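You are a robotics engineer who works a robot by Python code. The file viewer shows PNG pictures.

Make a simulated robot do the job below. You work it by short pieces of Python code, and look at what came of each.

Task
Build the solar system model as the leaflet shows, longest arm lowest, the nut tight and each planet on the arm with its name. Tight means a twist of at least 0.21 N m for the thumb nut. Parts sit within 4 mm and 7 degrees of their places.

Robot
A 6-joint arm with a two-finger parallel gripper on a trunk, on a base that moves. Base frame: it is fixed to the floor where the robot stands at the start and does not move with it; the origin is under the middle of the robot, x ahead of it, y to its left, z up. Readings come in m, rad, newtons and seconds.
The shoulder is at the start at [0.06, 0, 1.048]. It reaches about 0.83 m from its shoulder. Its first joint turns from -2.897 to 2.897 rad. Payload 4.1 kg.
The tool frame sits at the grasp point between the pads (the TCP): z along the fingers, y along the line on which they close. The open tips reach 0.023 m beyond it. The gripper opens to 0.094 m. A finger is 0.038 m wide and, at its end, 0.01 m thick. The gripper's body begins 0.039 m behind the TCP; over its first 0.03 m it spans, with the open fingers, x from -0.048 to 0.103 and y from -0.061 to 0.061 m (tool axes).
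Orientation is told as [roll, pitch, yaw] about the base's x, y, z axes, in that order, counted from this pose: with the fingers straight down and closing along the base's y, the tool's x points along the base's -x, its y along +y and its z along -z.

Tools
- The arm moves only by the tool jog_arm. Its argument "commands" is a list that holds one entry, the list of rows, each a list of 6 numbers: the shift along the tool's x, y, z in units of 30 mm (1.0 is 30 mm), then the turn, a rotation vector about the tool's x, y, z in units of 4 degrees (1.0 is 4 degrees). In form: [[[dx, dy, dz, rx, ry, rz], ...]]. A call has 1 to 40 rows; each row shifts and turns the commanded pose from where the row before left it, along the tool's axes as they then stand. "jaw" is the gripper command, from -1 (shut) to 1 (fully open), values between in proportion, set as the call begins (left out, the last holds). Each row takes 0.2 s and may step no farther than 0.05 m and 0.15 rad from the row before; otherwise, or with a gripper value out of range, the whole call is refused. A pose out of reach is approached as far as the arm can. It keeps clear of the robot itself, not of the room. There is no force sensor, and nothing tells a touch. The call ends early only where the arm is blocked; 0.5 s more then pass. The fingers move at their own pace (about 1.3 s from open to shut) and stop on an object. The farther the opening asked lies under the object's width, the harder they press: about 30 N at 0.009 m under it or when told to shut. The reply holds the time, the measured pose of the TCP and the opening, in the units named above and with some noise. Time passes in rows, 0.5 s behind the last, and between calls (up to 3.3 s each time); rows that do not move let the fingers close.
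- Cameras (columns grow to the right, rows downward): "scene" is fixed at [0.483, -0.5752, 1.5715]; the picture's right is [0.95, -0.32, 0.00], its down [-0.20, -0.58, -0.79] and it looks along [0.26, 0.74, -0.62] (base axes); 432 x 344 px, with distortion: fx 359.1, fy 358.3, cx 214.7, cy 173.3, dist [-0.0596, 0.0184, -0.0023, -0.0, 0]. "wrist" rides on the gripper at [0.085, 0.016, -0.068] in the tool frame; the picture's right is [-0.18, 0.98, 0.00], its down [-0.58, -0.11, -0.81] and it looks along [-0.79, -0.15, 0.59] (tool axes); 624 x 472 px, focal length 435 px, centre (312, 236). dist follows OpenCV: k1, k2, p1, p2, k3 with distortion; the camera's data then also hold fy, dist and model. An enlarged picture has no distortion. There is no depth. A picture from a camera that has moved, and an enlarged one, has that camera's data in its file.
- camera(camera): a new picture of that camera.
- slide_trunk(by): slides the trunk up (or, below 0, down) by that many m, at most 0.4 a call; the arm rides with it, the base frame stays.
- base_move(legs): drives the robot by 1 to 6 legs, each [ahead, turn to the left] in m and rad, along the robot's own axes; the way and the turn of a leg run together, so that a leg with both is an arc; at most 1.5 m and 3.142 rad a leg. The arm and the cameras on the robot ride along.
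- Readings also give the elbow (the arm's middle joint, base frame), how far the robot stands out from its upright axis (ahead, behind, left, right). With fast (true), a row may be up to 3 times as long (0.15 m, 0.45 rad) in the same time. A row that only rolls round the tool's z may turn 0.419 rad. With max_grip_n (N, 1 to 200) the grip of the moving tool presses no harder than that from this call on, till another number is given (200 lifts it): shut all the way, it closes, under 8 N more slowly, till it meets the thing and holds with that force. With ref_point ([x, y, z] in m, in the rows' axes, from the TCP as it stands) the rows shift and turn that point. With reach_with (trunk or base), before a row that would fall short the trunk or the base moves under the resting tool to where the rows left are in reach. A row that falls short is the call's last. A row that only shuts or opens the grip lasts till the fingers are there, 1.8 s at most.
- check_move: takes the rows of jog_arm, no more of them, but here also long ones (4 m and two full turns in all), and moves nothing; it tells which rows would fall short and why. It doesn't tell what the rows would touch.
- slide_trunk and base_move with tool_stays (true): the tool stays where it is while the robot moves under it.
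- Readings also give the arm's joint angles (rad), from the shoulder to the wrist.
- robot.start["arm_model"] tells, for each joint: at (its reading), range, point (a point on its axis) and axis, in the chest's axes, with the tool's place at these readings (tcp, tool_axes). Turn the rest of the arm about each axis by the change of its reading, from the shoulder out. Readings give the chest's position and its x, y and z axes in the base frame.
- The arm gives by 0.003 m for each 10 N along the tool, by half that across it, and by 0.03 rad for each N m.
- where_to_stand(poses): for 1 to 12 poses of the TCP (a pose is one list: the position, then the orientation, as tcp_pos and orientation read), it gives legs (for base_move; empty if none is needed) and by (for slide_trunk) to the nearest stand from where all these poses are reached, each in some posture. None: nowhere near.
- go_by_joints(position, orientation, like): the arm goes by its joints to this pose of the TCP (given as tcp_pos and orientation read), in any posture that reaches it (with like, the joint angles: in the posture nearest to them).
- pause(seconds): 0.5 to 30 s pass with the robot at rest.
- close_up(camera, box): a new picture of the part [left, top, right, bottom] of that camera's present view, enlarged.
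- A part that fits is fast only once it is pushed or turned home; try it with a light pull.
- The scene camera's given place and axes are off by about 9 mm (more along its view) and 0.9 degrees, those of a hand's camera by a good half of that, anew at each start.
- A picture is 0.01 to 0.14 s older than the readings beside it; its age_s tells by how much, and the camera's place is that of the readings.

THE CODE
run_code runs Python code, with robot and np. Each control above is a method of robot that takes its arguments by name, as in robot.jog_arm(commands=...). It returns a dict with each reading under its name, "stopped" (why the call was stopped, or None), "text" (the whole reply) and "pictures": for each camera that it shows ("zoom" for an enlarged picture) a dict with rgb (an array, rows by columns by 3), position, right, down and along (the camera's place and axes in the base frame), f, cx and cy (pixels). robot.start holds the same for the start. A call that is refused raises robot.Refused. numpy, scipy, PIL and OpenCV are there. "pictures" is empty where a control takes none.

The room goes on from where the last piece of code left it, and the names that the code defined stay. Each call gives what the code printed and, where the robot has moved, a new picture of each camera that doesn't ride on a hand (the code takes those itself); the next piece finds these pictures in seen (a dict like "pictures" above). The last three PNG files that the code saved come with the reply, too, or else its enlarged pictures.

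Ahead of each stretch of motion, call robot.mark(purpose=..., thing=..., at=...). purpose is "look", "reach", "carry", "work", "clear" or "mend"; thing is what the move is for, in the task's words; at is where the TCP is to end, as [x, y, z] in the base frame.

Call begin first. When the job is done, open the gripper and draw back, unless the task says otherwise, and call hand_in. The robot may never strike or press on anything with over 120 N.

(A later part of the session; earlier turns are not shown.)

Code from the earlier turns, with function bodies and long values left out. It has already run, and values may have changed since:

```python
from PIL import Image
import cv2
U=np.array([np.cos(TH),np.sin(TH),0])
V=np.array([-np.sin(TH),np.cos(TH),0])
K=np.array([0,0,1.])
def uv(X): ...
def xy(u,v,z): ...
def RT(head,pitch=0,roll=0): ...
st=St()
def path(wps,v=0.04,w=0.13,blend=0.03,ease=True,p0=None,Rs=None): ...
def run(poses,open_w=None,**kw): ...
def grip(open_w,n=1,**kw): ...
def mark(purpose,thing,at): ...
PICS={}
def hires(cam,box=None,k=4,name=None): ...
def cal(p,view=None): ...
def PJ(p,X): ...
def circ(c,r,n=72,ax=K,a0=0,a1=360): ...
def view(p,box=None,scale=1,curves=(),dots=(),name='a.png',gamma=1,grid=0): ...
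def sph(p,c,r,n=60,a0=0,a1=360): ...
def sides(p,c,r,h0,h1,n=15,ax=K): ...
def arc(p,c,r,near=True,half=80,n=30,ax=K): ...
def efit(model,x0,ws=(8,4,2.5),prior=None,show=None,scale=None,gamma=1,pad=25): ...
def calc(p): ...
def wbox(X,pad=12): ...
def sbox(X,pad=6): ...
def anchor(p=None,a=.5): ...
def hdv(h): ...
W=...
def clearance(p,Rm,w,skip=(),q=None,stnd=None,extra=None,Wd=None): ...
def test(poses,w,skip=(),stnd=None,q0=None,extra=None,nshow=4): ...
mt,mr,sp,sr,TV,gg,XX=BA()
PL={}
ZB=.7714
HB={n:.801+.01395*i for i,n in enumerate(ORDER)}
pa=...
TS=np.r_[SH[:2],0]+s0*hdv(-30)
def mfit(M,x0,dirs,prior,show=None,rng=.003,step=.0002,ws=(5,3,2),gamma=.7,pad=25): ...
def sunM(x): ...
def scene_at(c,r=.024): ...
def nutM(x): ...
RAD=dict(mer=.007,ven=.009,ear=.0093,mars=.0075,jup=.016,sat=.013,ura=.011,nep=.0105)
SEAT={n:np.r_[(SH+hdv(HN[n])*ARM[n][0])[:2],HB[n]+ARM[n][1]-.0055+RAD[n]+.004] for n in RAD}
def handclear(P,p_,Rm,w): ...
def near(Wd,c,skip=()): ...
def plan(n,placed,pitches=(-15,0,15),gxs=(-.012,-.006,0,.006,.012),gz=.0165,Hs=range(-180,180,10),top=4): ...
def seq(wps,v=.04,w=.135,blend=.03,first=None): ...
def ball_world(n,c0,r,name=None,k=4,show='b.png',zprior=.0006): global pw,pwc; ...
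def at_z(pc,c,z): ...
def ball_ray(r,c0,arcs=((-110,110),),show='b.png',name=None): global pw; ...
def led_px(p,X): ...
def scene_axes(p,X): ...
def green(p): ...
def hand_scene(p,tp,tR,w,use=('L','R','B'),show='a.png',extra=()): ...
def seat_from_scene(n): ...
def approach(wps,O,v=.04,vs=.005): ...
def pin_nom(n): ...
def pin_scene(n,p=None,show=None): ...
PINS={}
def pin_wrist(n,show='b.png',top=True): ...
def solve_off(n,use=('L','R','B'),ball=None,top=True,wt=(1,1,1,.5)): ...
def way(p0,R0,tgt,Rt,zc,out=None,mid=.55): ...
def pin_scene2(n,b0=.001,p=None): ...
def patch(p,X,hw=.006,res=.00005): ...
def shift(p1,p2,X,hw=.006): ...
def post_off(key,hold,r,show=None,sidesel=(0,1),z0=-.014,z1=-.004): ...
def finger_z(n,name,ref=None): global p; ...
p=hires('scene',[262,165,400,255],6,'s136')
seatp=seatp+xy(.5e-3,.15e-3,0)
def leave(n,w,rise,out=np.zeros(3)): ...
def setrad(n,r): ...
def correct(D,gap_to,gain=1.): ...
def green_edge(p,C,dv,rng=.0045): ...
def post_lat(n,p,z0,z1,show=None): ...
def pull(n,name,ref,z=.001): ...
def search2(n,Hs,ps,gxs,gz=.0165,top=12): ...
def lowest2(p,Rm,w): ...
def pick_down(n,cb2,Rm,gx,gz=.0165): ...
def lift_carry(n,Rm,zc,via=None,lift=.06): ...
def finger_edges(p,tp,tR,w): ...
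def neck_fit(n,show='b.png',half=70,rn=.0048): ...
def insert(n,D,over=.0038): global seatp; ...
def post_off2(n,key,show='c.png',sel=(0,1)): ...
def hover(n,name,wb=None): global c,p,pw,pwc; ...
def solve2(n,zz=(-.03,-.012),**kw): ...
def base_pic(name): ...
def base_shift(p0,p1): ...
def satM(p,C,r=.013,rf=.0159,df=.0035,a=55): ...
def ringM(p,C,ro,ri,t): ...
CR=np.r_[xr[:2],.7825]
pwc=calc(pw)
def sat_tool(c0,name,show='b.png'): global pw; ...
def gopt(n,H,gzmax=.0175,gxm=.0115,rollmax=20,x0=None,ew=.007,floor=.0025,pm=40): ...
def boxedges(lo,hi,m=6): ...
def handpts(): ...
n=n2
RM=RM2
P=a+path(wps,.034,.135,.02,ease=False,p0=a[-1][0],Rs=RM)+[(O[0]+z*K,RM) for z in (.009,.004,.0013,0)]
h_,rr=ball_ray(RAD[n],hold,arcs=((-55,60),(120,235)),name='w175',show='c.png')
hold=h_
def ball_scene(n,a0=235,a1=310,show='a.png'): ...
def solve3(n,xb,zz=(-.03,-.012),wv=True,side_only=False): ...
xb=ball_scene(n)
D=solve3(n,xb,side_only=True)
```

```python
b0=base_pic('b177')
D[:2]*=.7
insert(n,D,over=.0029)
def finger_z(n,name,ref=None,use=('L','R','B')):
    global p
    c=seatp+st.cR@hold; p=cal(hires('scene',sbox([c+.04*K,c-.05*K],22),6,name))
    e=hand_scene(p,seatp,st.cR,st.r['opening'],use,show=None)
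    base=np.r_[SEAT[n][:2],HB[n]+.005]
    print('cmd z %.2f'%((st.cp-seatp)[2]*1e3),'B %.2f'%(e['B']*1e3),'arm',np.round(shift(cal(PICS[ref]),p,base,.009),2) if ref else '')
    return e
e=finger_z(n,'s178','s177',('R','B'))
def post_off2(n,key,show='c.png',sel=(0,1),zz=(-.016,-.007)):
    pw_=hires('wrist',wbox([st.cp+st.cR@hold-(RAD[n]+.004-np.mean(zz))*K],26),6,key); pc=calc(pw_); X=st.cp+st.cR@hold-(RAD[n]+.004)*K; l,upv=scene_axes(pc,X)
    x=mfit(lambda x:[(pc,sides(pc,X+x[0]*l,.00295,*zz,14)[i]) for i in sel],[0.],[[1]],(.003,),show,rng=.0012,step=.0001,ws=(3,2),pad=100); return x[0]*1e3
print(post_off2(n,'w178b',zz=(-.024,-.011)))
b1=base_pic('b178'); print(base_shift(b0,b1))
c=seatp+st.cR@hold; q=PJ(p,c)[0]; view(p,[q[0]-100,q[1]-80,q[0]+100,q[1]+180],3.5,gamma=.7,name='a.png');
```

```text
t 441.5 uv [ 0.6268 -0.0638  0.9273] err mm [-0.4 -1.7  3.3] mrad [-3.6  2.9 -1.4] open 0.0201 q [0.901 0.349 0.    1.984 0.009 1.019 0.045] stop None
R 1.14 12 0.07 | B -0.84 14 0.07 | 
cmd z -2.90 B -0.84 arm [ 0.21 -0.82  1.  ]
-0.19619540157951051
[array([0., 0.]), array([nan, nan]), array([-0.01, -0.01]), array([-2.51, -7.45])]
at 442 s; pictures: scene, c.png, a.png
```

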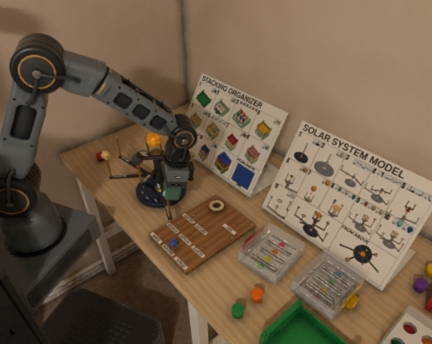

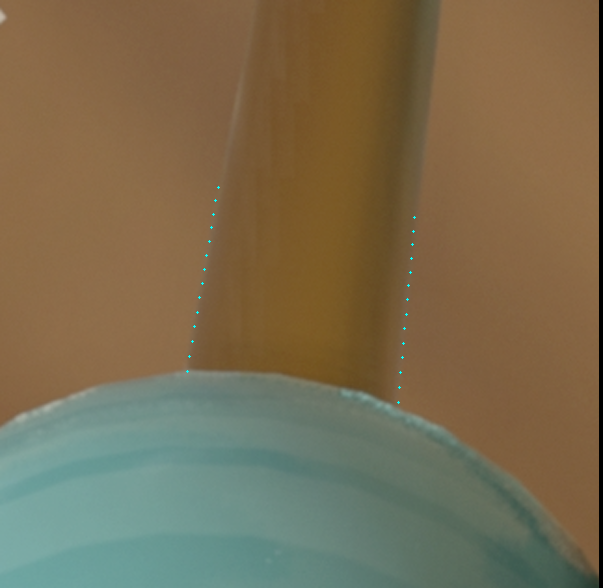

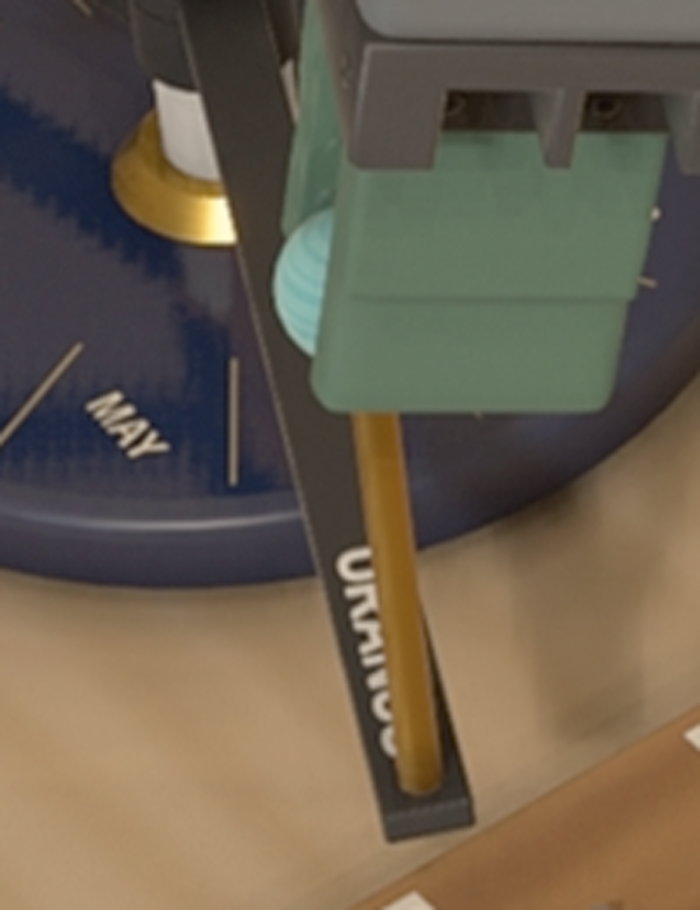

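```python
run([(seatp+z*K,st.cR) for z in (-.0039,-.0039,-.0039,-.002,-.0002,.0011,.0018,.0021)])
e=finger_z(n,'s179','s177',('R','B'))
print(post_off2(n,'w179b',zz=(-.024,-.011)))
for k in('s178','s179'): print(k,'static',np.round(shift(cal(PICS['s177']),cal(PICS[k]),TS+[0,0,.772]+hdv(-135)*.06,.008),2))
b1=base_pic('b179'); print(base_shift(b0,b1))
```

```text
t 443.4 uv [ 0.6275 -0.0625  0.9291] err mm [ 0.3 -0.5  0.1] mrad [-3.8  0.9 -3.4] open 0.0201 q [0.901 0.344 0.    1.984 0.009 1.023 0.047] stop None
R 0.90 12 0.08 | B 0.76 14 0.06 | 
cmd z 2.10 B 0.76 arm [0.46 0.26 1.  ]
-0.054958078726819994
s178 static [0.05 0.05 1.  ]
s179 static [0.05 0.05 1.  ]
[array([-0.,  0.]), array([-0.72, -8.59]), array([ 0., -0.]), array([ 4.43, -6.32])]
at 443 s; pictures: scene, c.png
```

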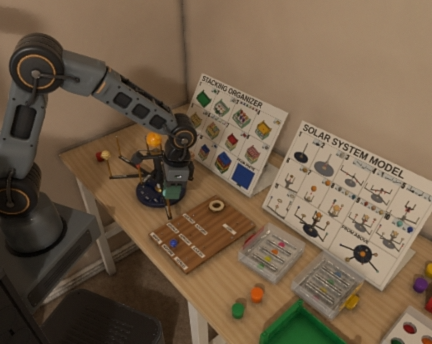

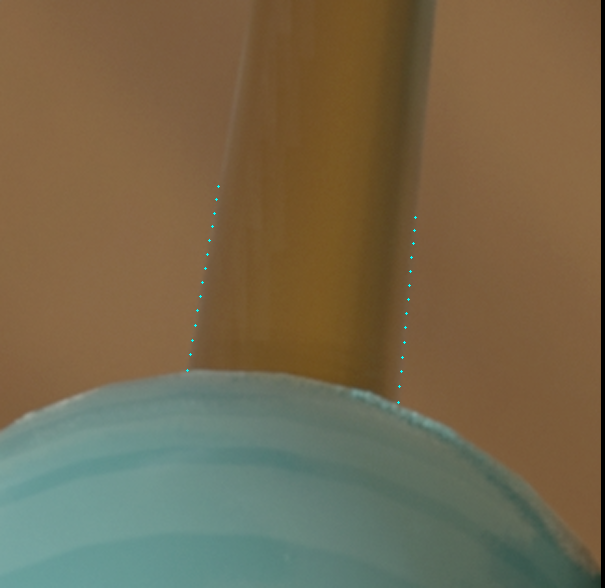

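```python
W['p_ura']=np.array([[*SEAT['ura'],RAD['ura']]])
n2='nep'; w=2*RAD[n2]+.008; P_=near(W,PL[n2][:3],('p_'+n2,))
for gx_ in(0,.005): print(gx_,[(H,round(1e3*min(handclear(P_,PL[n2][:3]-RT(H)@[gx_,0,.016]+k*K,RT(H),w) for k in(0,.02,.05,.08)))) for H in range(-60,11,10)])
RM2=RT(-25); gx,gz=.002,.016
g=PL[n2][:3]-RM2@[gx,0,gz]; O=(g+.029*K,RM2)
cp0=st.cp.copy(); st.cp=cp0+.035*K
wps=[(xy(.59,-.125,.965),RT(-26,-3)),(g+.10*K+xy(0,-.004,0),RM2),(O[0]+.02*K,RM2)]
P2=approach(wps,O,v=.036,vs=.01); st.cp=cp0
P1=[(cp0+.035*f*K,st.cR) for f in (.1,.32,.65,1)]
test(P1,.03,skip=('p_ura','ura'),nshow=3); test(P2,w,nshow=4)
test([(g+k*K,RM2) for k in(.03,.015,0)],w,skip=('p_nep',))
S=SEAT[n2]-RM2@[gx,0,gz]
test([(S+k*K,RM2) for k in (.06,.03,.01,0,-.003)],w,skip=('p_nep','nep'),nshow=4)
print(np.round([uv(a) for a,_ in P2],3))
```

```text
0 [(-60, 6), (-50, 8), (-40, 12), (-30, 13), (-20, 12), (-10, 9), (0, 6), (10, 8)]
0.005 [(-60, 9), (-50, 9), (-40, 12), (-30, 13), (-20, 12), (-10, 9), (0, 4), (10, 4)]
n 4 ikerr 0.0000 qend [0.9  0.28 0.   1.96 0.01 1.11 0.04] min|q6| 1.03 q4 1.96..1.99 maxstep 0.03 [(77.6, 'p_jup', 'housing', 0), (96.7, 'jup', 'housing', 0), (99.6, 'p_mars', 'housing', 0)]
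n 11 ikerr 0.0000 qend [ 1.09  0.46  0.    2.2  -0.    0.48 -0.19] min|q6| 0.48 q4 1.99..2.20 maxstep 0.13 [(12.7, 'p_ura', 'housing', 6), (16.0, 'p_nep', 'finger', 10), (20.9, 'ura', 'housing', 6), (106.6, 'p_jup', 'housing', 0)]
n 3 ikerr 0.0000 qend [ 1.09  0.55  0.    2.19 -0.    0.4  -0.19] min|q6| 0.40 q4 2.19..2.20 maxstep 0.04 [(12.7, 'p_ura', 'housing', 0), (20.9, 'ura', 'housing', 0), (137.3, 'ring', 'housing', 2), (140.7, 'p_mars', 'drum', 2)]
n 5 ikerr 0.0000 qend [-0.1   0.47  0.    1.83  0.    0.84  0.99] min|q6| 0.84 q4 1.77..1.83 maxstep 0.08 [(97.1, 'p_sat', 'housing', 4), (110.5, 'sat', 'housing', 4), (119.3, 'p_mer', 'housing', 2), (120.3, 'p_ear', 'housing', 4)]
[[ 0.618 -0.077  0.964]
 [ 0.601 -0.106  0.964]
 [ 0.589 -0.122  0.949]
 [ 0.584 -0.122  0.917]
 [ 0.582 -0.119  0.882]
 [ 0.582 -0.117  0.86 ]
 [ 0.582 -0.117  0.851]
 [ 0.582 -0.117  0.844]
 [ 0.582 -0.117  0.837]
 [ 0.582 -0.117  0.833]
 [ 0.582 -0.117  0.831]]
at 443 s; pictures: none, as the robot has not moved
```

```python
leave('ura',.030,.035)
n=n2; RM=RM2; mark('reach','Neptune',g)
wps=[(xy(.587,-.128,.965),RT(-26,-3)),(g+.10*K+xy(-.004,-.008,0),RM),(O[0]+.02*K+xy(-.002,-.004,0),RM)]
P2=approach(wps,O,v=.036,vs=.01); test(P2,w,nshow=3)
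run(P2,w)
cb=ball_world(n,PL[n][:3],RAD[n],name='w180',k=4); cb2=at_z(pwc,cb,ZB+.004+RAD[n]); print(uv(cb),uv(cb2),uv(PL[n][:3]),efit.med)
pf=calc(hires('wrist',None,1,'w180f')); view(pf,scale=1.3,name='a.png');
```

```text
t 444.2 uv [ 0.6276 -0.0636  0.931 ] err mm [ 0.4 -1.5  2. ] mrad [-3.9 -0.1 -1.4] open 0.0299 q [0.899 0.342 0.    1.984 0.009 1.025 0.047] stop None
 t 445.4 uv [ 0.627  -0.064   0.9654] err mm [-0.2 -1.9  1.4] mrad [-3.8  0.9 -1.4] open 0.0299 q [0.899 0.278 0.    1.953 0.009 1.119 0.049] stop None
n 11 ikerr 0.0000 qend [ 1.09  0.46  0.    2.2  -0.    0.48 -0.19] min|q6| 0.48 q4 1.99..2.20 maxstep 0.13 [(12.7, 'p_ura', 'housing', 10), (16.0, 'p_nep', 'finger', 10), (20.9, 'ura', 'housing', 10)]
 t 448.1 uv [ 0.5823 -0.1165  0.8312] err mm [0.4 0.1 0.4] mrad [-1.9  2.1  0.4] open 0.0288 q [ 1.086  0.463  0.     2.196 -0.007  0.487 -0.183] stop None
[ 0.5796 -0.1161  0.7855] [ 0.5794 -0.1159  0.7859] [ 0.58   -0.1157  0.7858] 0.16788762157800302
at 448 s; pictures: scene, b.png, a.png
```

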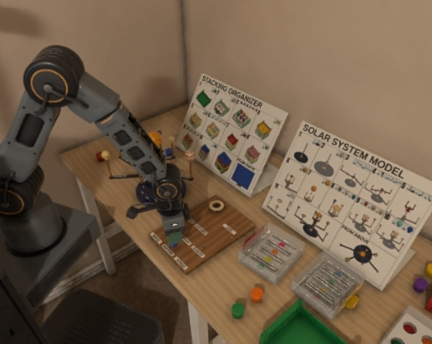

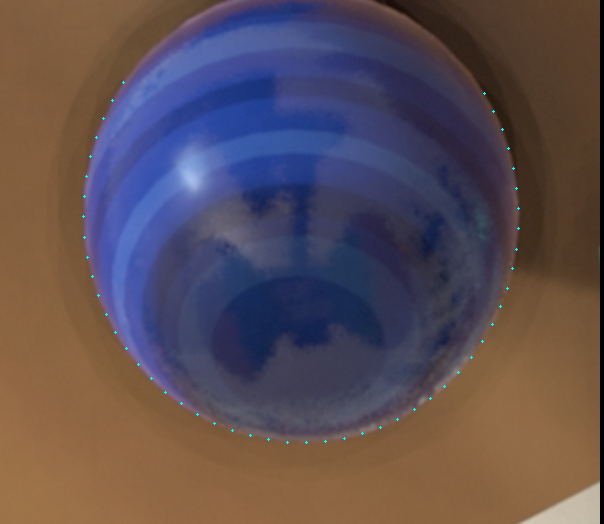

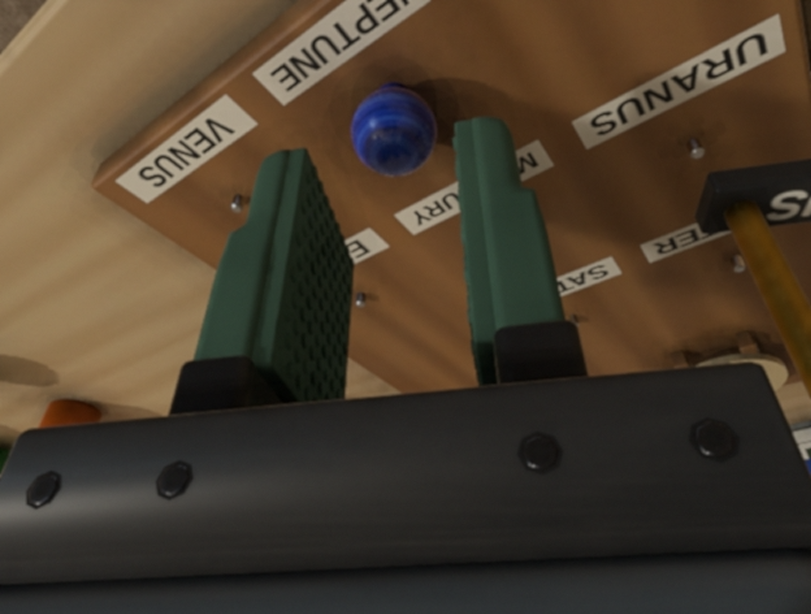

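```python
g=pick_down(n,cb2,RM,gx,gz)
grip(0)
c0=st.cR.T@(cb2-st.cp)
hold,rr=ball_ray(RAD[n],np.array([c0[0],.0003,c0[2]]),arcs=((-50,55),(125,225)),name='w181'); print(c0*1e3,hold*1e3,rr,efit.med,(mt+(hold-mt)*RAD[n]/rr)*1e3)
W['p_nep']=np.array([[9,9,9,.009]])
p0=st.cp.copy(); RP=RT(-23)
def nep_path():
    O=(SEAT[n]+.0115*K-RP@hold,RP)
    a=[(p0+z*K+xy(-.003,-.006,0)*f,RM) for z,f in ((.004,0),(.012,0),(.028,.3))]
    wps=[(p0+.06*K+xy(-.003,-.007,0),RM),(p0+.17*K+xy(-.003,-.007,0),RM),(xy(.595,-.03,1.008),RM),(xy(.605,.14,1.012),RP),(xy(.66,.305,.98),RP),(O[0]+.018*K,RP)]
    return a+path(wps,.04,.135,.025,ease=False,p0=a[-1][0],Rs=RM)+[(O[0]+z*K,RP) for z in (.009,.004,.0013,0)]
P=nep_path(); ex=np.array([[*hold,RAD[n]],[*(hold+[0,0,.004]),RAD[n]]])
test(P[:-5],.02,extra=ex,nshow=6); print(np.round([uv(a_) for a_,_ in P],3))
```

```text
t 449.4 uv [ 0.5812 -0.1177  0.8023] err mm [ 0.2 -0.6  0.4] mrad [-1.9  2.1  0.4] open 0.0288 q [ 1.087  0.546  0.     2.187 -0.009  0.408 -0.185] stop None
 t 450.2 uv [ 0.5812 -0.1177  0.8023] err mm [ 0.2 -0.6  0.4] mrad [-1.9  2.1  0.4] open 0.0193 q [ 1.087  0.546  0.     2.187 -0.007  0.408 -0.185] stop None
[ 2.   0.3 16. ] [ 1.7792  0.3281 15.7943] 0.010506867236929115 0.13733080485803056 [ 1.8345  0.3402 15.7369]
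n 18 ikerr 0.0000 qend [-0.06  0.31  0.    1.87  0.    0.96  0.92] min|q6| 0.41 q4 1.87..2.23 maxstep 0.13 [(14.1, 'p_ura', 'housing', 1), (21.7, 'ura', 'housing', 0), (38.3, 'p_mars', 'held', 11), (47.5, 'p_sun', 'finger', 12), (50.2, 'p_sat', 'finger', 15), (52.2, 'mars', 'held', 11)]
[[ 0.581 -0.117  0.806]
 [ 0.581 -0.117  0.814]
 [ 0.58  -0.119  0.83 ]
 [ 0.578 -0.123  0.869]
 [ 0.578 -0.124  0.909]
 [ 0.578 -0.124  0.948]
 [ 0.581 -0.108  0.977]
 [ 0.587 -0.072  0.992]
 [ 0.593 -0.035  1.004]
 [ 0.597  0.004  1.009]
 [ 0.599  0.043  1.01 ]
 [ 0.602  0.083  1.011]
 [ 0.604  0.122  1.011]
 [ 0.612  0.161  1.008]
 [ 0.624  0.198  1.001]
 [ 0.637  0.235  0.994]
 [ 0.649  0.272  0.986]
 [ 0.661  0.306  0.974]
 [ 0.671  0.332  0.947]
 [ 0.671  0.332  0.938]
 [ 0.671  0.332  0.933]
 [ 0.671  0.332  0.93 ]
 [ 0.671  0.332  0.929]]
at 450 s; pictures: scene, b.png
```

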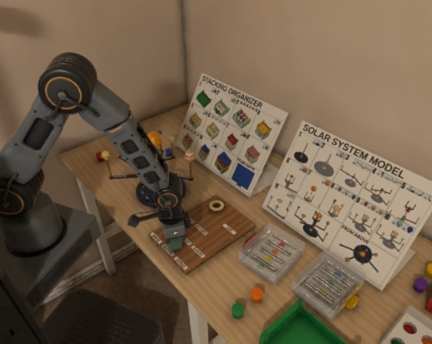

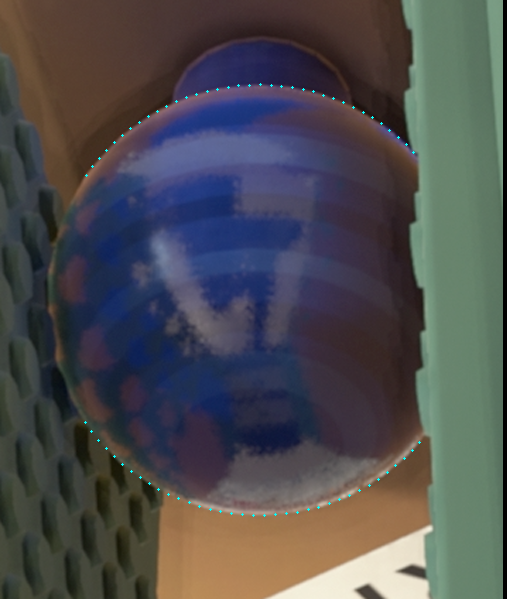

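```python
mark('carry','Neptune',SEAT[n]-RP@hold)
run(P); RM=RP
h_,rr=ball_ray(RAD[n],hold,arcs=((-50,55),(125,225)),name='w182',show='c.png'); print('hold',h_*1e3,rr)
hover(n,'w183')
D=solve2(n)
```

```text
t 455.0 uv [0.6716 0.3304 0.9305] err mm [ 0.2 -1.4  1.7] mrad [ 5.1  3.9 -4.5] open 0.0193 q [-0.094  0.438  0.     1.822  0.005  0.88   0.958] stop None
hold [ 1.8372  0.1499 15.8125] 0.010373269592110773
reg 0.33
L 0.24 12 0.05 | R 0.76 12 0.03 | B 0.46 14 0.04 | 
lat [0.56 0.44] y [-2.78 -1.17  0.21  0.61] res [-0.01  0.08 -0.06 -0.17] -> off uv [1.2398 2.5328] gap 4.826879442461613
at 455 s; pictures: scene, c.png, b.png, a.png
```

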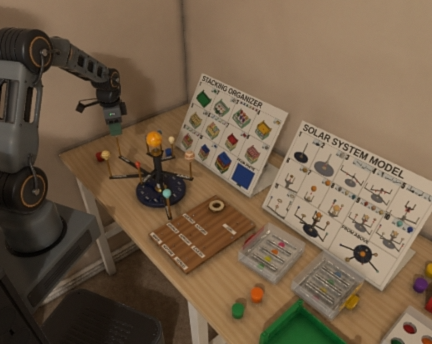

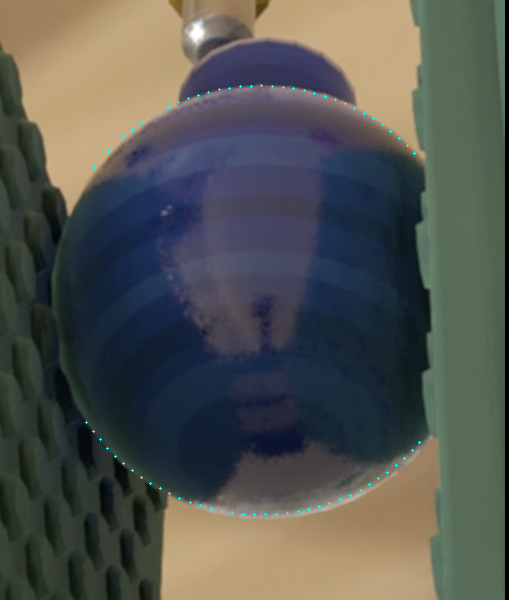

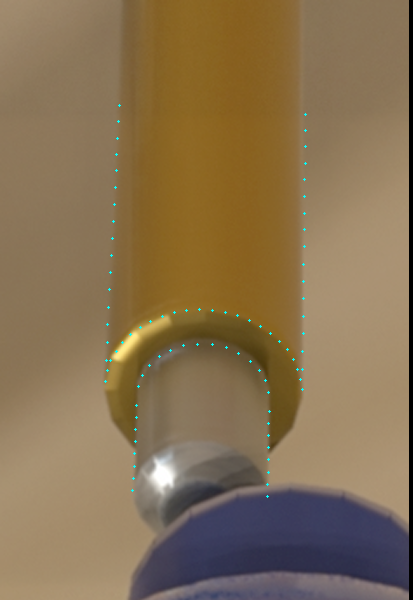

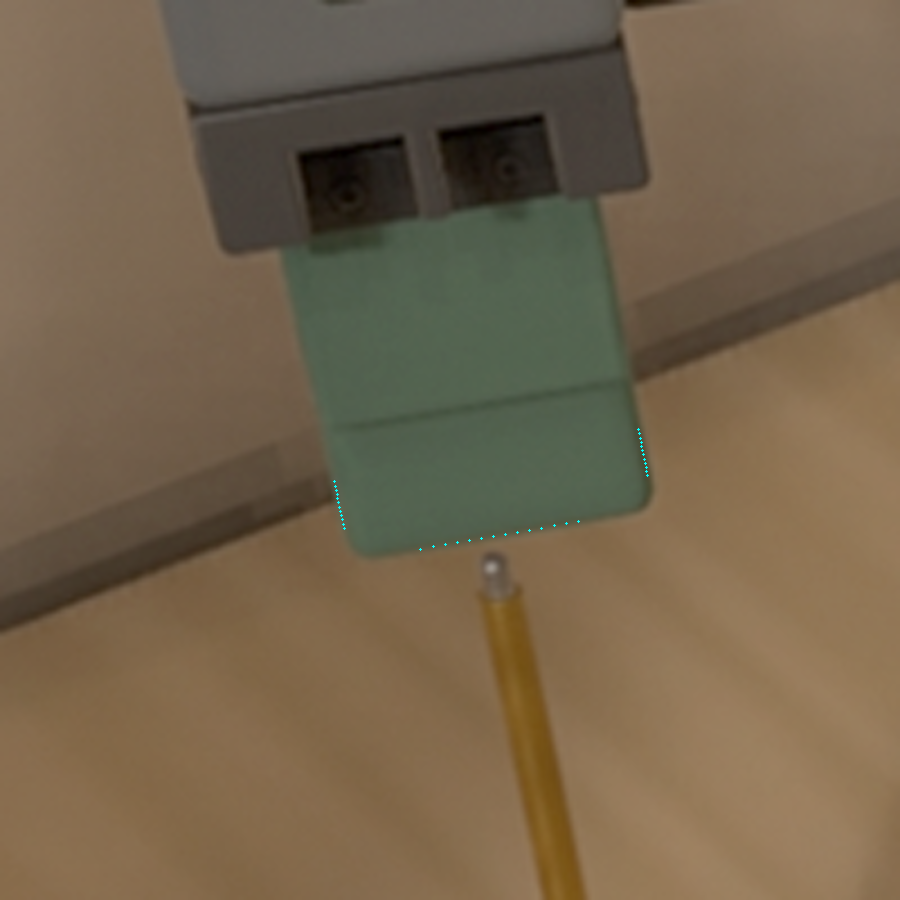

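```python
correct(D,.0024,.85)
hover(n,'w184')
D=solve2(n,top=False)
```

```text
shift [-1.0538 -2.1529 -0.    ] down 2.4268794424616136
 t 456.1 uv [0.6709 0.3285 0.9275] err mm [ 0.6 -1.1  1.1] mrad [ 3.1  4.  -4.5] open 0.0193 q [-0.091  0.438  0.     1.833  0.003  0.867  0.956] stop None
reg 0.33
L -0.10 12 0.04 | R 0.41 12 0.02 | B -0.38 14 0.05 | 
lat [0.22 0.09] y [-2.58 -1.86 -0.14 -0.23] res [ 0.    0.07 -0.05 -0.12] -> off uv [-0.1858  0.3701] gap 1.5790901992353124
at 456 s; pictures: scene, b.png, a.png
```

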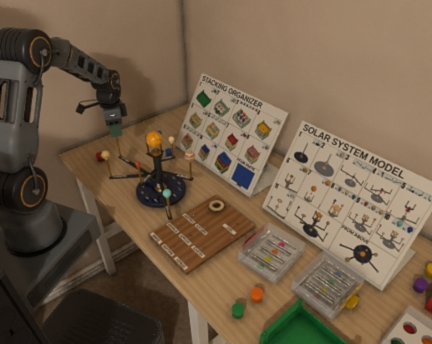

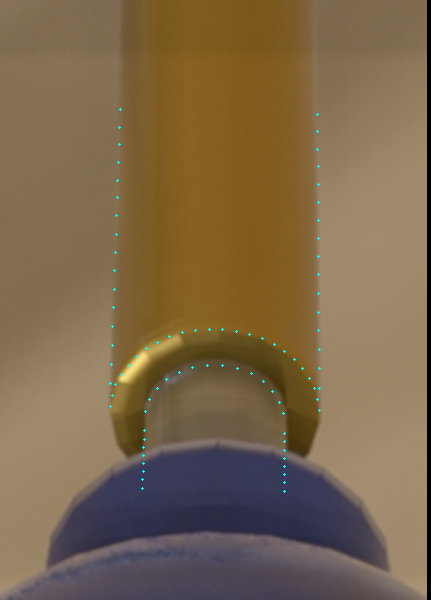

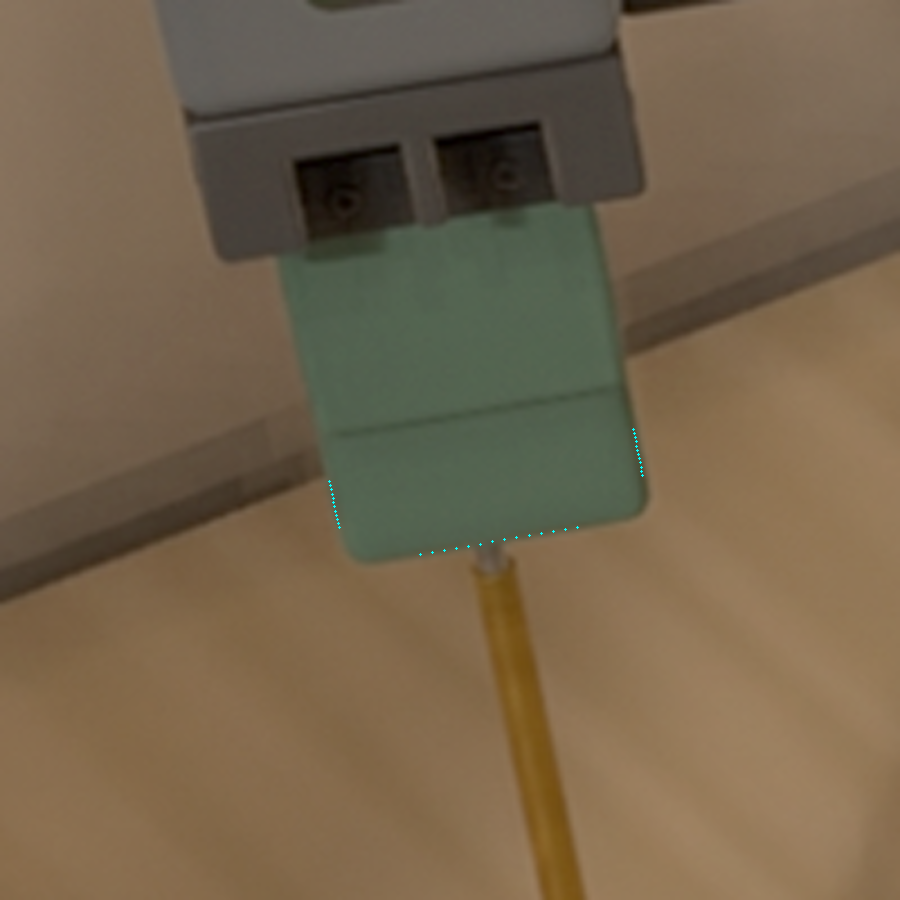

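```python
b0=base_pic('b184')
D[:2]*=.7
insert(n,D,over=.0036)
e=finger_z(n,'s185','s184')
print(post_off2(n,'w185b'))
b1=base_pic('b185'); print(base_shift(b0,b1))
c=seatp+st.cR@hold; q=PJ(p,c)[0]; view(p,[q[0]-100,q[1]-80,q[0]+100,q[1]+180],3.5,gamma=.7,name='a.png');
```

```text
t 458.2 uv [0.6715 0.33   0.9189] err mm [1.1 0.6 3.2] mrad [ 3.   2.  -4.5] open 0.0193 q [-0.091  0.459  0.     1.831  0.002  0.848  0.956] stop None
L 1.26 12 0.03 | R 1.69 12 0.03 | B -0.77 14 0.04 | 
cmd z -3.60 B -0.77 arm [ 1.56 -0.67  0.99]
0.10124849988138677
[array([0., 0.]), array([-0.01, -0.  ]), array([-0.02, -0.01]), array([-0.01,  0.  ])]
at 458 s; pictures: scene, c.png, a.png
```

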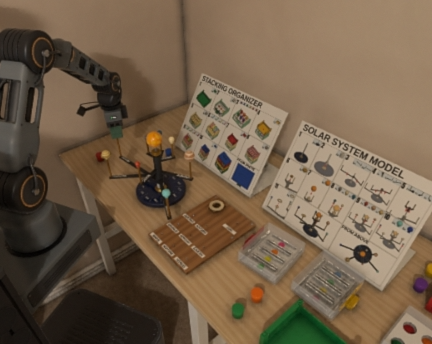

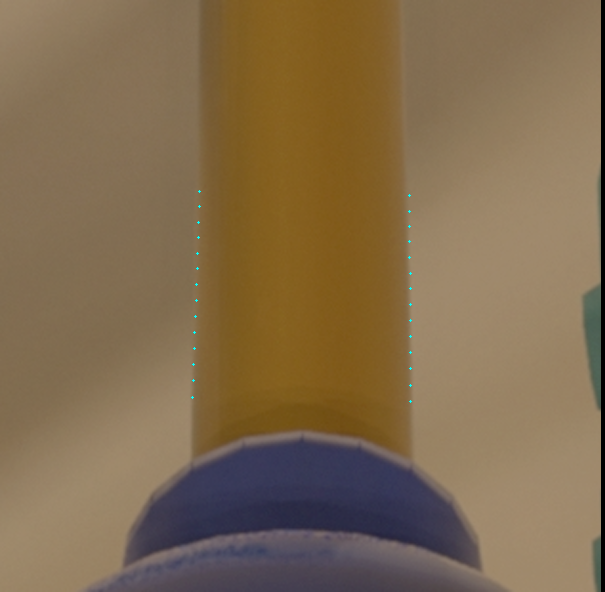

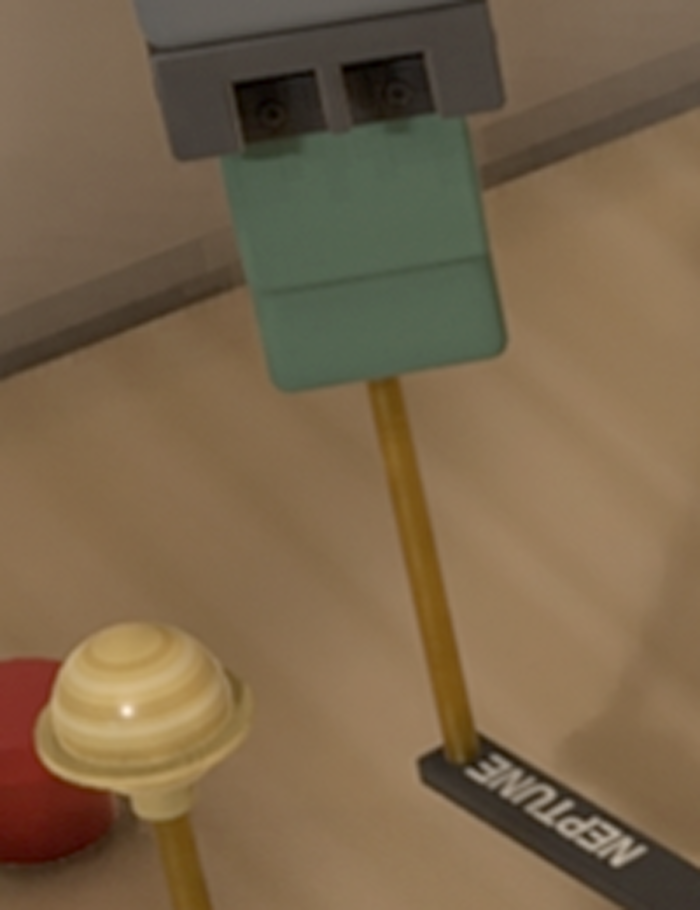

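```python
e=pull(n,'s186','s184',.002)
print(post_off2(n,'w186b'))
c=seatp+st.cR@hold; q=PJ(p,c)[0]; view(p,[q[0]-100,q[1]-80,q[0]+100,q[1]+180],3.5,gamma=.7,name='a.png');
```

```text
t 459.1 uv [0.6704 0.3282 0.92  ] err mm [ 0.  -1.2 -1.3] mrad [ 3.1  4.  -4.5] open 0.0193 q [-0.091  0.45   0.     1.836  0.005  0.855  0.955] stop None
L 0.59 12 0.03 | R 1.08 12 0.05 | B 0.09 14 0.07 | 
cmd z 2.00 B 0.09 arm [0.57 0.42 0.99]
0.020118115034446698
at 459 s; pictures: scene, c.png, a.png
```

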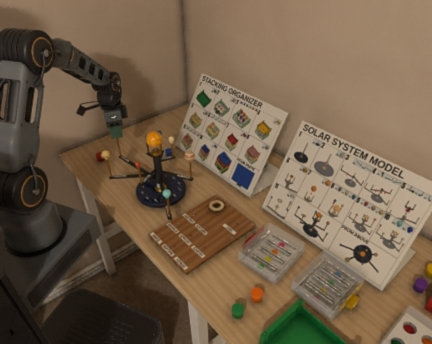

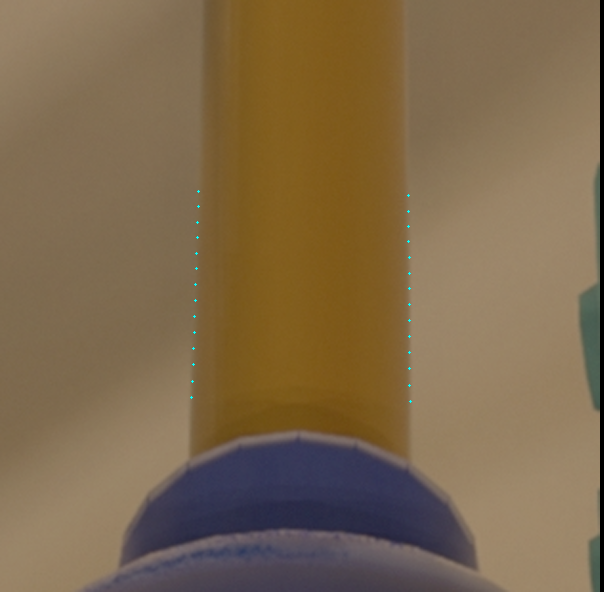

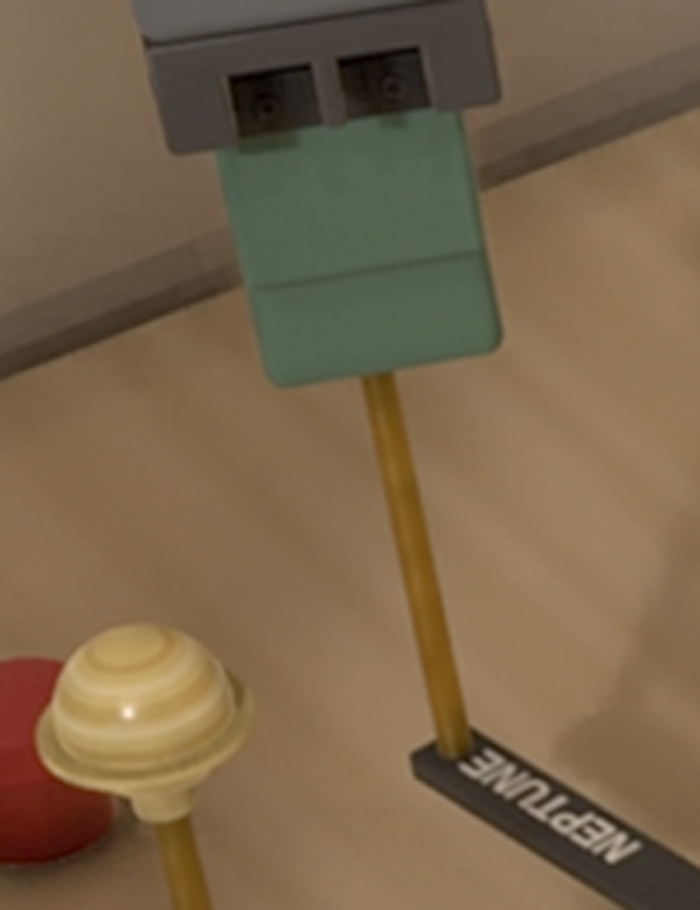

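```python
W['p_nep']=np.array([[*SEAT['nep'],RAD['nep']]])
ps_=cal(hires('scene',sbox([CR],22),6,'s187')); pr=PICS['ring1']
def topmask(p,C,rad=.04):
    q=PJ(p,C)[0]; im=cv2.GaussianBlur(p['rgb'].astype('f4'),(0,0),1); rr=rad*p['f']/np.linalg.norm(C-p['position'])
    ref=np.median([im[int(a[1]),int(a[0])] for a in PJ(p,circ(C,.018,16)) if 0<a[0]<im.shape[1] and 0<a[1]<im.shape[0]],0)
    return im,ref
ims=[]
for p_ in(ps_,pr):
    q=PJ(p_,CR)[0]; rr=.042*p_['f']/np.linalg.norm(CR-p_['position'])
    ims.append(view(p_,[q[0]-rr,q[1]-rr*.9,q[0]+rr,q[1]+rr*.9],330/rr,[circ(CR,.023,24),circ(CR,.0133,16)],gamma=.7,name=None))
h=min(i.shape[0] for i in ims); Image.fromarray(np.hstack([i[:h] for i in ims])).save('a.png')
```

```text
at 459 s; pictures: a.png
```

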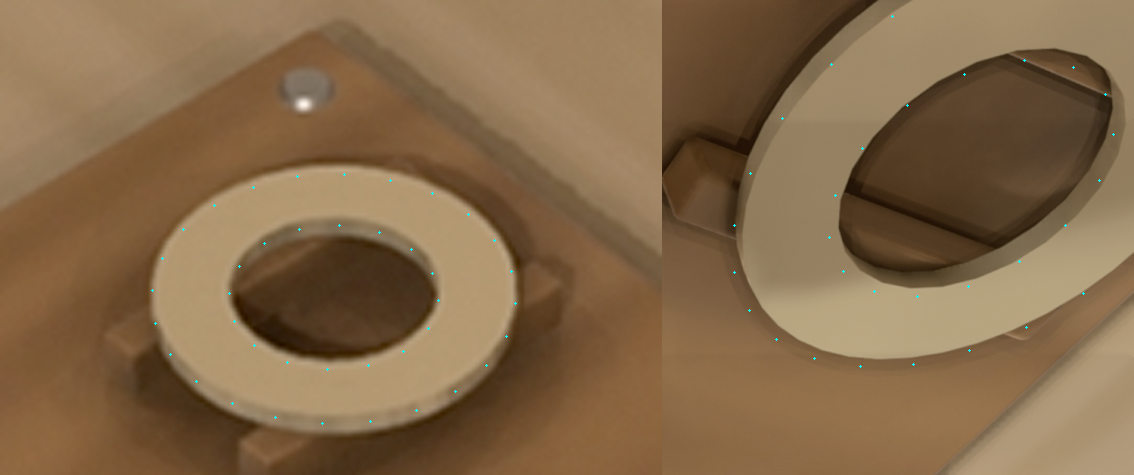

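```python
def inpic(p,C):
    q=PJ(p,C); h,w_=p['rgb'].shape[:2]; return (q[:,0]>12)&(q[:,0]<w_-12)&(q[:,1]>12)&(q[:,1]<h-12)
def ringC(p,C,ro,ri,t):
    return [arc(p,C,ro,False,85,30),arc(p,C,ro,True,80,26),arc(p,C-t*K,ro,True,70,26),arc(p,C,ri,True,80,24),arc(p,C,ri,False,75,20),arc(p,C-t*K,ri,False,55,16)]
C0=CR+xy(.0005,.0012,0)
# start from a coarse joint search
def M0(x): return [(p_,c_) for p_ in(ps_,) for c_ in (ringC(p_,x[:3],.023,.0133,.003)[i] for i in(0,2,3))]
x1=mfit(M0,C0,[U,V],(.003,.003,.00001),rng=.002,step=.0001,ws=(2.5,2)); print(uv(x1))
o=ps_['position']; 
masks=[inpic(pr,c_) for c_ in ringC(pr,x1,.023,.0133,.003)]
def Mw(x):
    C=x1+(x1-o)/np.linalg.norm(x1-o)*x[0]
    return [(pr,c_[m_]) for i,(c_,m_) in enumerate(zip(ringC(pr,C,.023,.0133,.003),masks)) if m_.sum()>3 and i in(0,2,3,4)]
x2=mfit(Mw,[0.],[[1]],(.005,),rng=.004,step=.0001,ws=(6,4)); C1=x1+(x1-o)/np.linalg.norm(x1-o)*x2[0]; print(uv(C1))
def MM(x):
    return [(ps_,c_) for i,c_ in enumerate(ringC(ps_,x[:3],*x[3:])) if i in(0,2,3)]+[(pr,c_[m_]) for c_,m_ in zip(ringC(pr,x[:3],*x[3:]),masks) if m_.sum()>3]
xr=efit(MM,[*C1,.023,.0133,.003],ws=(5,3,2),prior=(.003,.003,.003,.001,.001,.001),show='a.png',pad=60); print(uv(xr[:3]),xr[3:],efit.med)
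```

```text
[ 0.7756 -0.0775  0.7825]
[ 0.7758 -0.0772  0.7822]
[ 0.7747 -0.0775  0.7824] [0.0229 0.0132 0.003 ] 0.34408664409351397
at 459 s; pictures: a.png
```

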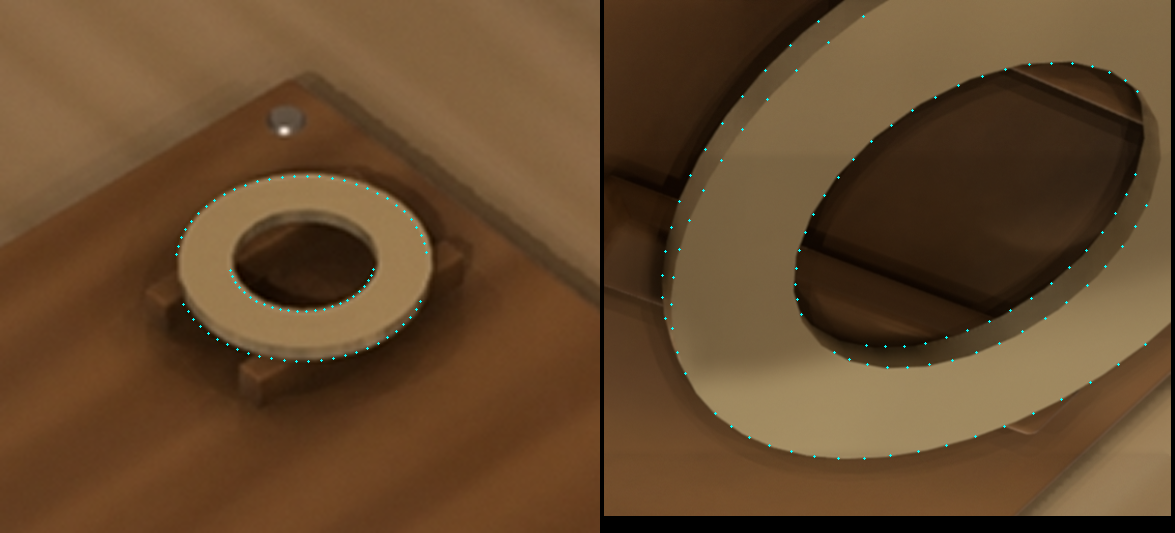

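```python
CR=xr[:3].copy(); RO,RI,RTH=.023,.01325,.003
W['ring']=np.c_[circ(CR-.0015*K,.0205,24),np.full(24,.003)]
W['rails']=np.array([[*(CR+xy(a,b,-.0055)),.0028] for a in np.linspace(-.026,.026,14) for b in(-.0125,.0125)])
q=PJ(ps_,CR)[0]; view(ps_,[q[0]-80,q[1]-60,q[0]+80,q[1]+70],5,[W['rails'][:,:3]+.0025*K],gamma=.7,name='a.png')
w=.055; gz=.0165; CM=CR-.0015*K
for H in(-15,-10,-5,0,5,10):
    Rm=RT(H); g=CM-Rm@[0,0,gz]; print(H,clearance(g,Rm,.044,('ring',))[:1],end=' '); test([(g+k*K,Rm) for k in(.16,.12,.08,.05,.02,0)],w,skip=('ring','rails'),nshow=3)
RM2=RT(-5); g=CM-RM2@[0,0,gz]; O=(g+.026*K,RM2)
cp0=st.cp.copy(); st.cp=cp0+.04*K
wps=[(xy(.69,.26,1.045),RT(-20)),(xy(.73,.06,1.055),RT(-12)),(xy(.77,-.08,1.0),RM2),(g+.13*K+xy(0,-.008,0),RM2),(O[0]+.02*K,RM2)]
P2=approach(wps,O,v=.04,vs=.01); st.cp=cp0
test(P2,w,nshow=6); print(np.round([uv(a) for a,_ in P2],3))
```

```text
-15 [(1.4, 'rails', 'finger')] n 6 ikerr 0.0000 qend [ 0.8   0.87  0.    1.54  0.    0.73 -0.08] min|q6| 0.73 q4 1.50..1.55 maxstep 0.09 [(25.9, 'p_jup', 'drum', 5), (33.4, 'jup', 'housing', 5), (40.0, 'p_ura', 'cam', 3)]
-10 [(3.1, 'rails', 'finger')] n 6 ikerr 0.0000 qend [ 0.8   0.87  0.    1.54  0.    0.73 -0.17] min|q6| 0.73 q4 1.50..1.55 maxstep 0.09 [(25.9, 'p_jup', 'drum', 5), (33.6, 'jup', 'housing', 5), (34.9, 'p_ura', 'cam', 3)]
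-5 [(5.0, 'rails', 'finger')] n 6 ikerr 0.0000 qend [ 0.8   0.87  0.    1.54  0.    0.73 -0.25] min|q6| 0.73 q4 1.50..1.55 maxstep 0.09 [(25.9, 'p_jup', 'drum', 5), (32.7, 'p_ura', 'cam', 3), (34.7, 'jup', 'housing', 5)]
0 [(6.7, 'rails', 'finger')] n 6 ikerr 0.0000 qend [ 0.8   0.87  0.    1.54  0.    0.73 -0.34] min|q6| 0.73 q4 1.50..1.55 maxstep 0.09 [(25.9, 'p_jup', 'drum', 5), (33.3, 'p_ura', 'cam', 3), (36.7, 'jup', 'housing', 5)]
5 [(5.0, 'rails', 'finger')] n 6 ikerr 0.0000 qend [ 0.8   0.87  0.    1.54  0.    0.73 -0.43] min|q6| 0.73 q4 1.50..1.55 maxstep 0.09 [(25.9, 'p_jup', 'drum', 5), (33.3, 'p_ura', 'cam', 3), (38.6, 'jup', 'housing', 5)]
10 [(3.1, 'rails', 'finger')] n 6 ikerr 0.0000 qend [ 0.8   0.87  0.    1.54  0.    0.73 -0.51] min|q6| 0.73 q4 1.50..1.55 maxstep 0.09 [(25.9, 'p_jup', 'drum', 5), (32.3, 'p_ura', 'cam', 3), (38.9, 'ura', 'cam', 4)]
n 22 ikerr 0.0000 qend [ 0.8   0.81  0.    1.55  0.    0.78 -0.25] min|q6| 0.78 q4 1.48..1.80 maxstep 0.12 [(17.7, 'ring', 'finger', 21), (24.2, 'rails', 'finger', 21), (28.4, 'p_jup', 'housing', 17), (31.4, 'p_ura', 'cam', 18), (33.5, 'p_sun', 'finger', 5), (38.2, 'jup', 'housing', 21)]
[[ 0.674  0.317  0.976]
 [ 0.681  0.293  1.005]
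 [ 0.687  0.269  1.033]
 [ 0.695  0.237  1.046]
 [ 0.702  0.199  1.048]
 [ 0.71   0.162  1.05 ]
 [ 0.717  0.125  1.052]
 [ 0.725  0.087  1.054]
 [ 0.733  0.051  1.05 ]
 [ 0.743  0.016  1.038]
 [ 0.752 -0.018  1.024]
 [ 0.762 -0.053  1.011]
 [ 0.77  -0.078  0.99 ]
 [ 0.773 -0.083  0.954]
 [ 0.775 -0.084  0.916]
 [ 0.775 -0.081  0.878]
 [ 0.775 -0.078  0.853]
 [ 0.775 -0.077  0.843]
 [ 0.775 -0.077  0.837]
 [ 0.775 -0.077  0.83 ]
 [ 0.775 -0.077  0.826]
 [ 0.775 -0.077  0.823]]
at 459 s; pictures: a.png
```

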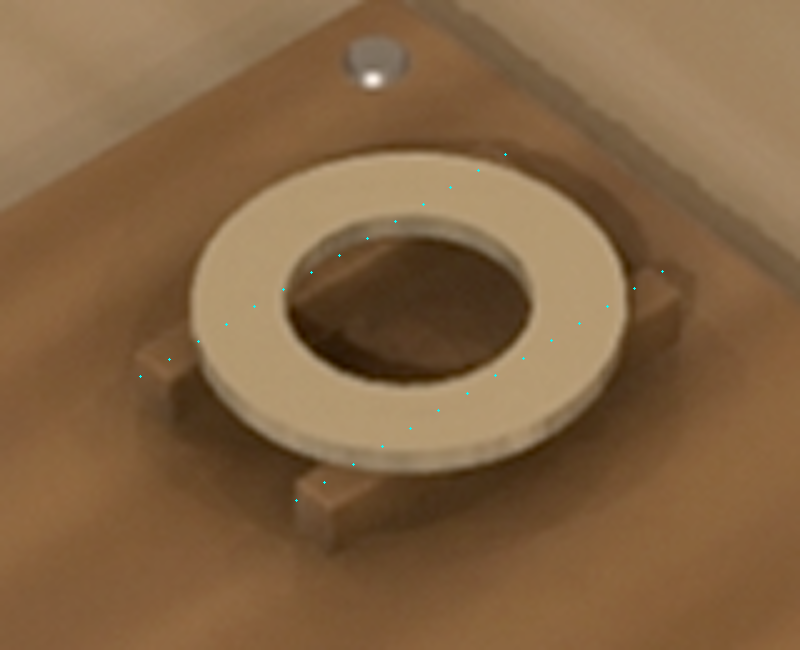

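```python
RM=RT(0); g=CM-RM@[0,0,gz]; O=(g+.026*K,RM)
leave('nep',.030,.04)
mark('reach',"Saturn's ring",g)
wps=[(xy(.69,.26,1.045),RT(-19)),(xy(.73,.06,1.055),RT(-9)),(xy(.77,-.08,1.0),RM),(g+.13*K+xy(0,-.008,0),RM),(O[0]+.02*K,RM)]
P2=approach(wps,O,v=.04,vs=.01); test(P2,w,nshow=4)
run(P2,w)
pw=hires('wrist',wbox([CR],95),3,'w188'); anchor(pw,.4); pwc=calc(pw)
def ringW(p_,C): return [(p_,c_) for c_ in ringC(p_,C,RO-.0001,RI,RTH)]
d=CR-pwc['position']; d[2]=0; d/=np.linalg.norm(d)
cb=mfit(lambda x:ringW(pwc,x),CR,[np.cross(K,d),d],(.004,.004,.0006),'b.png',rng=.004,ws=(5,3,2),gamma=.8,pad=60); cb2=at_z(pwc,cb,CR[2]); print(uv(cb),uv(cb2),uv(CR),efit.med)
pf=calc(hires('wrist',None,1,'w188f')); view(pf,scale=1.3,name='a.png');
```

```text
t 459.9 uv [0.6709 0.3298 0.9237] err mm [0.5 0.4 2.4] mrad [ 0.9 -4.  -4.5] open 0.0303 q [-0.093  0.449  0.     1.833 -0.002  0.857  0.96 ] stop None
 t 461.2 uv [0.67   0.3312 0.9641] err mm [-0.5  1.8  2.8] mrad [ 0.9 -4.  -4.5] open 0.0303 q [-0.099  0.382  0.     1.796 -0.002  0.962  0.965] stop None
n 22 ikerr 0.0000 qend [ 0.8   0.81  0.    1.55  0.    0.78 -0.34] min|q6| 0.78 q4 1.48..1.80 maxstep 0.12 [(17.7, 'ring', 'finger', 21), (25.1, 'rails', 'finger', 21), (30.6, 'p_jup', 'housing', 17), (32.0, 'p_ura', 'cam', 18)]
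 t 465.9 uv [ 0.7761 -0.0774  0.8243] err mm [1.4 0.1 0.9] mrad [-3.7 -1.5  1. ] open 0.0549 q [ 0.799  0.812  0.     1.546 -0.005  0.782 -0.337] stop None
[ 0.774  -0.0773  0.7824] [ 0.774  -0.0773  0.7824] [ 0.7747 -0.0775  0.7824] 0.2985998149940789
at 466 s; pictures: scene, b.png, a.png
```

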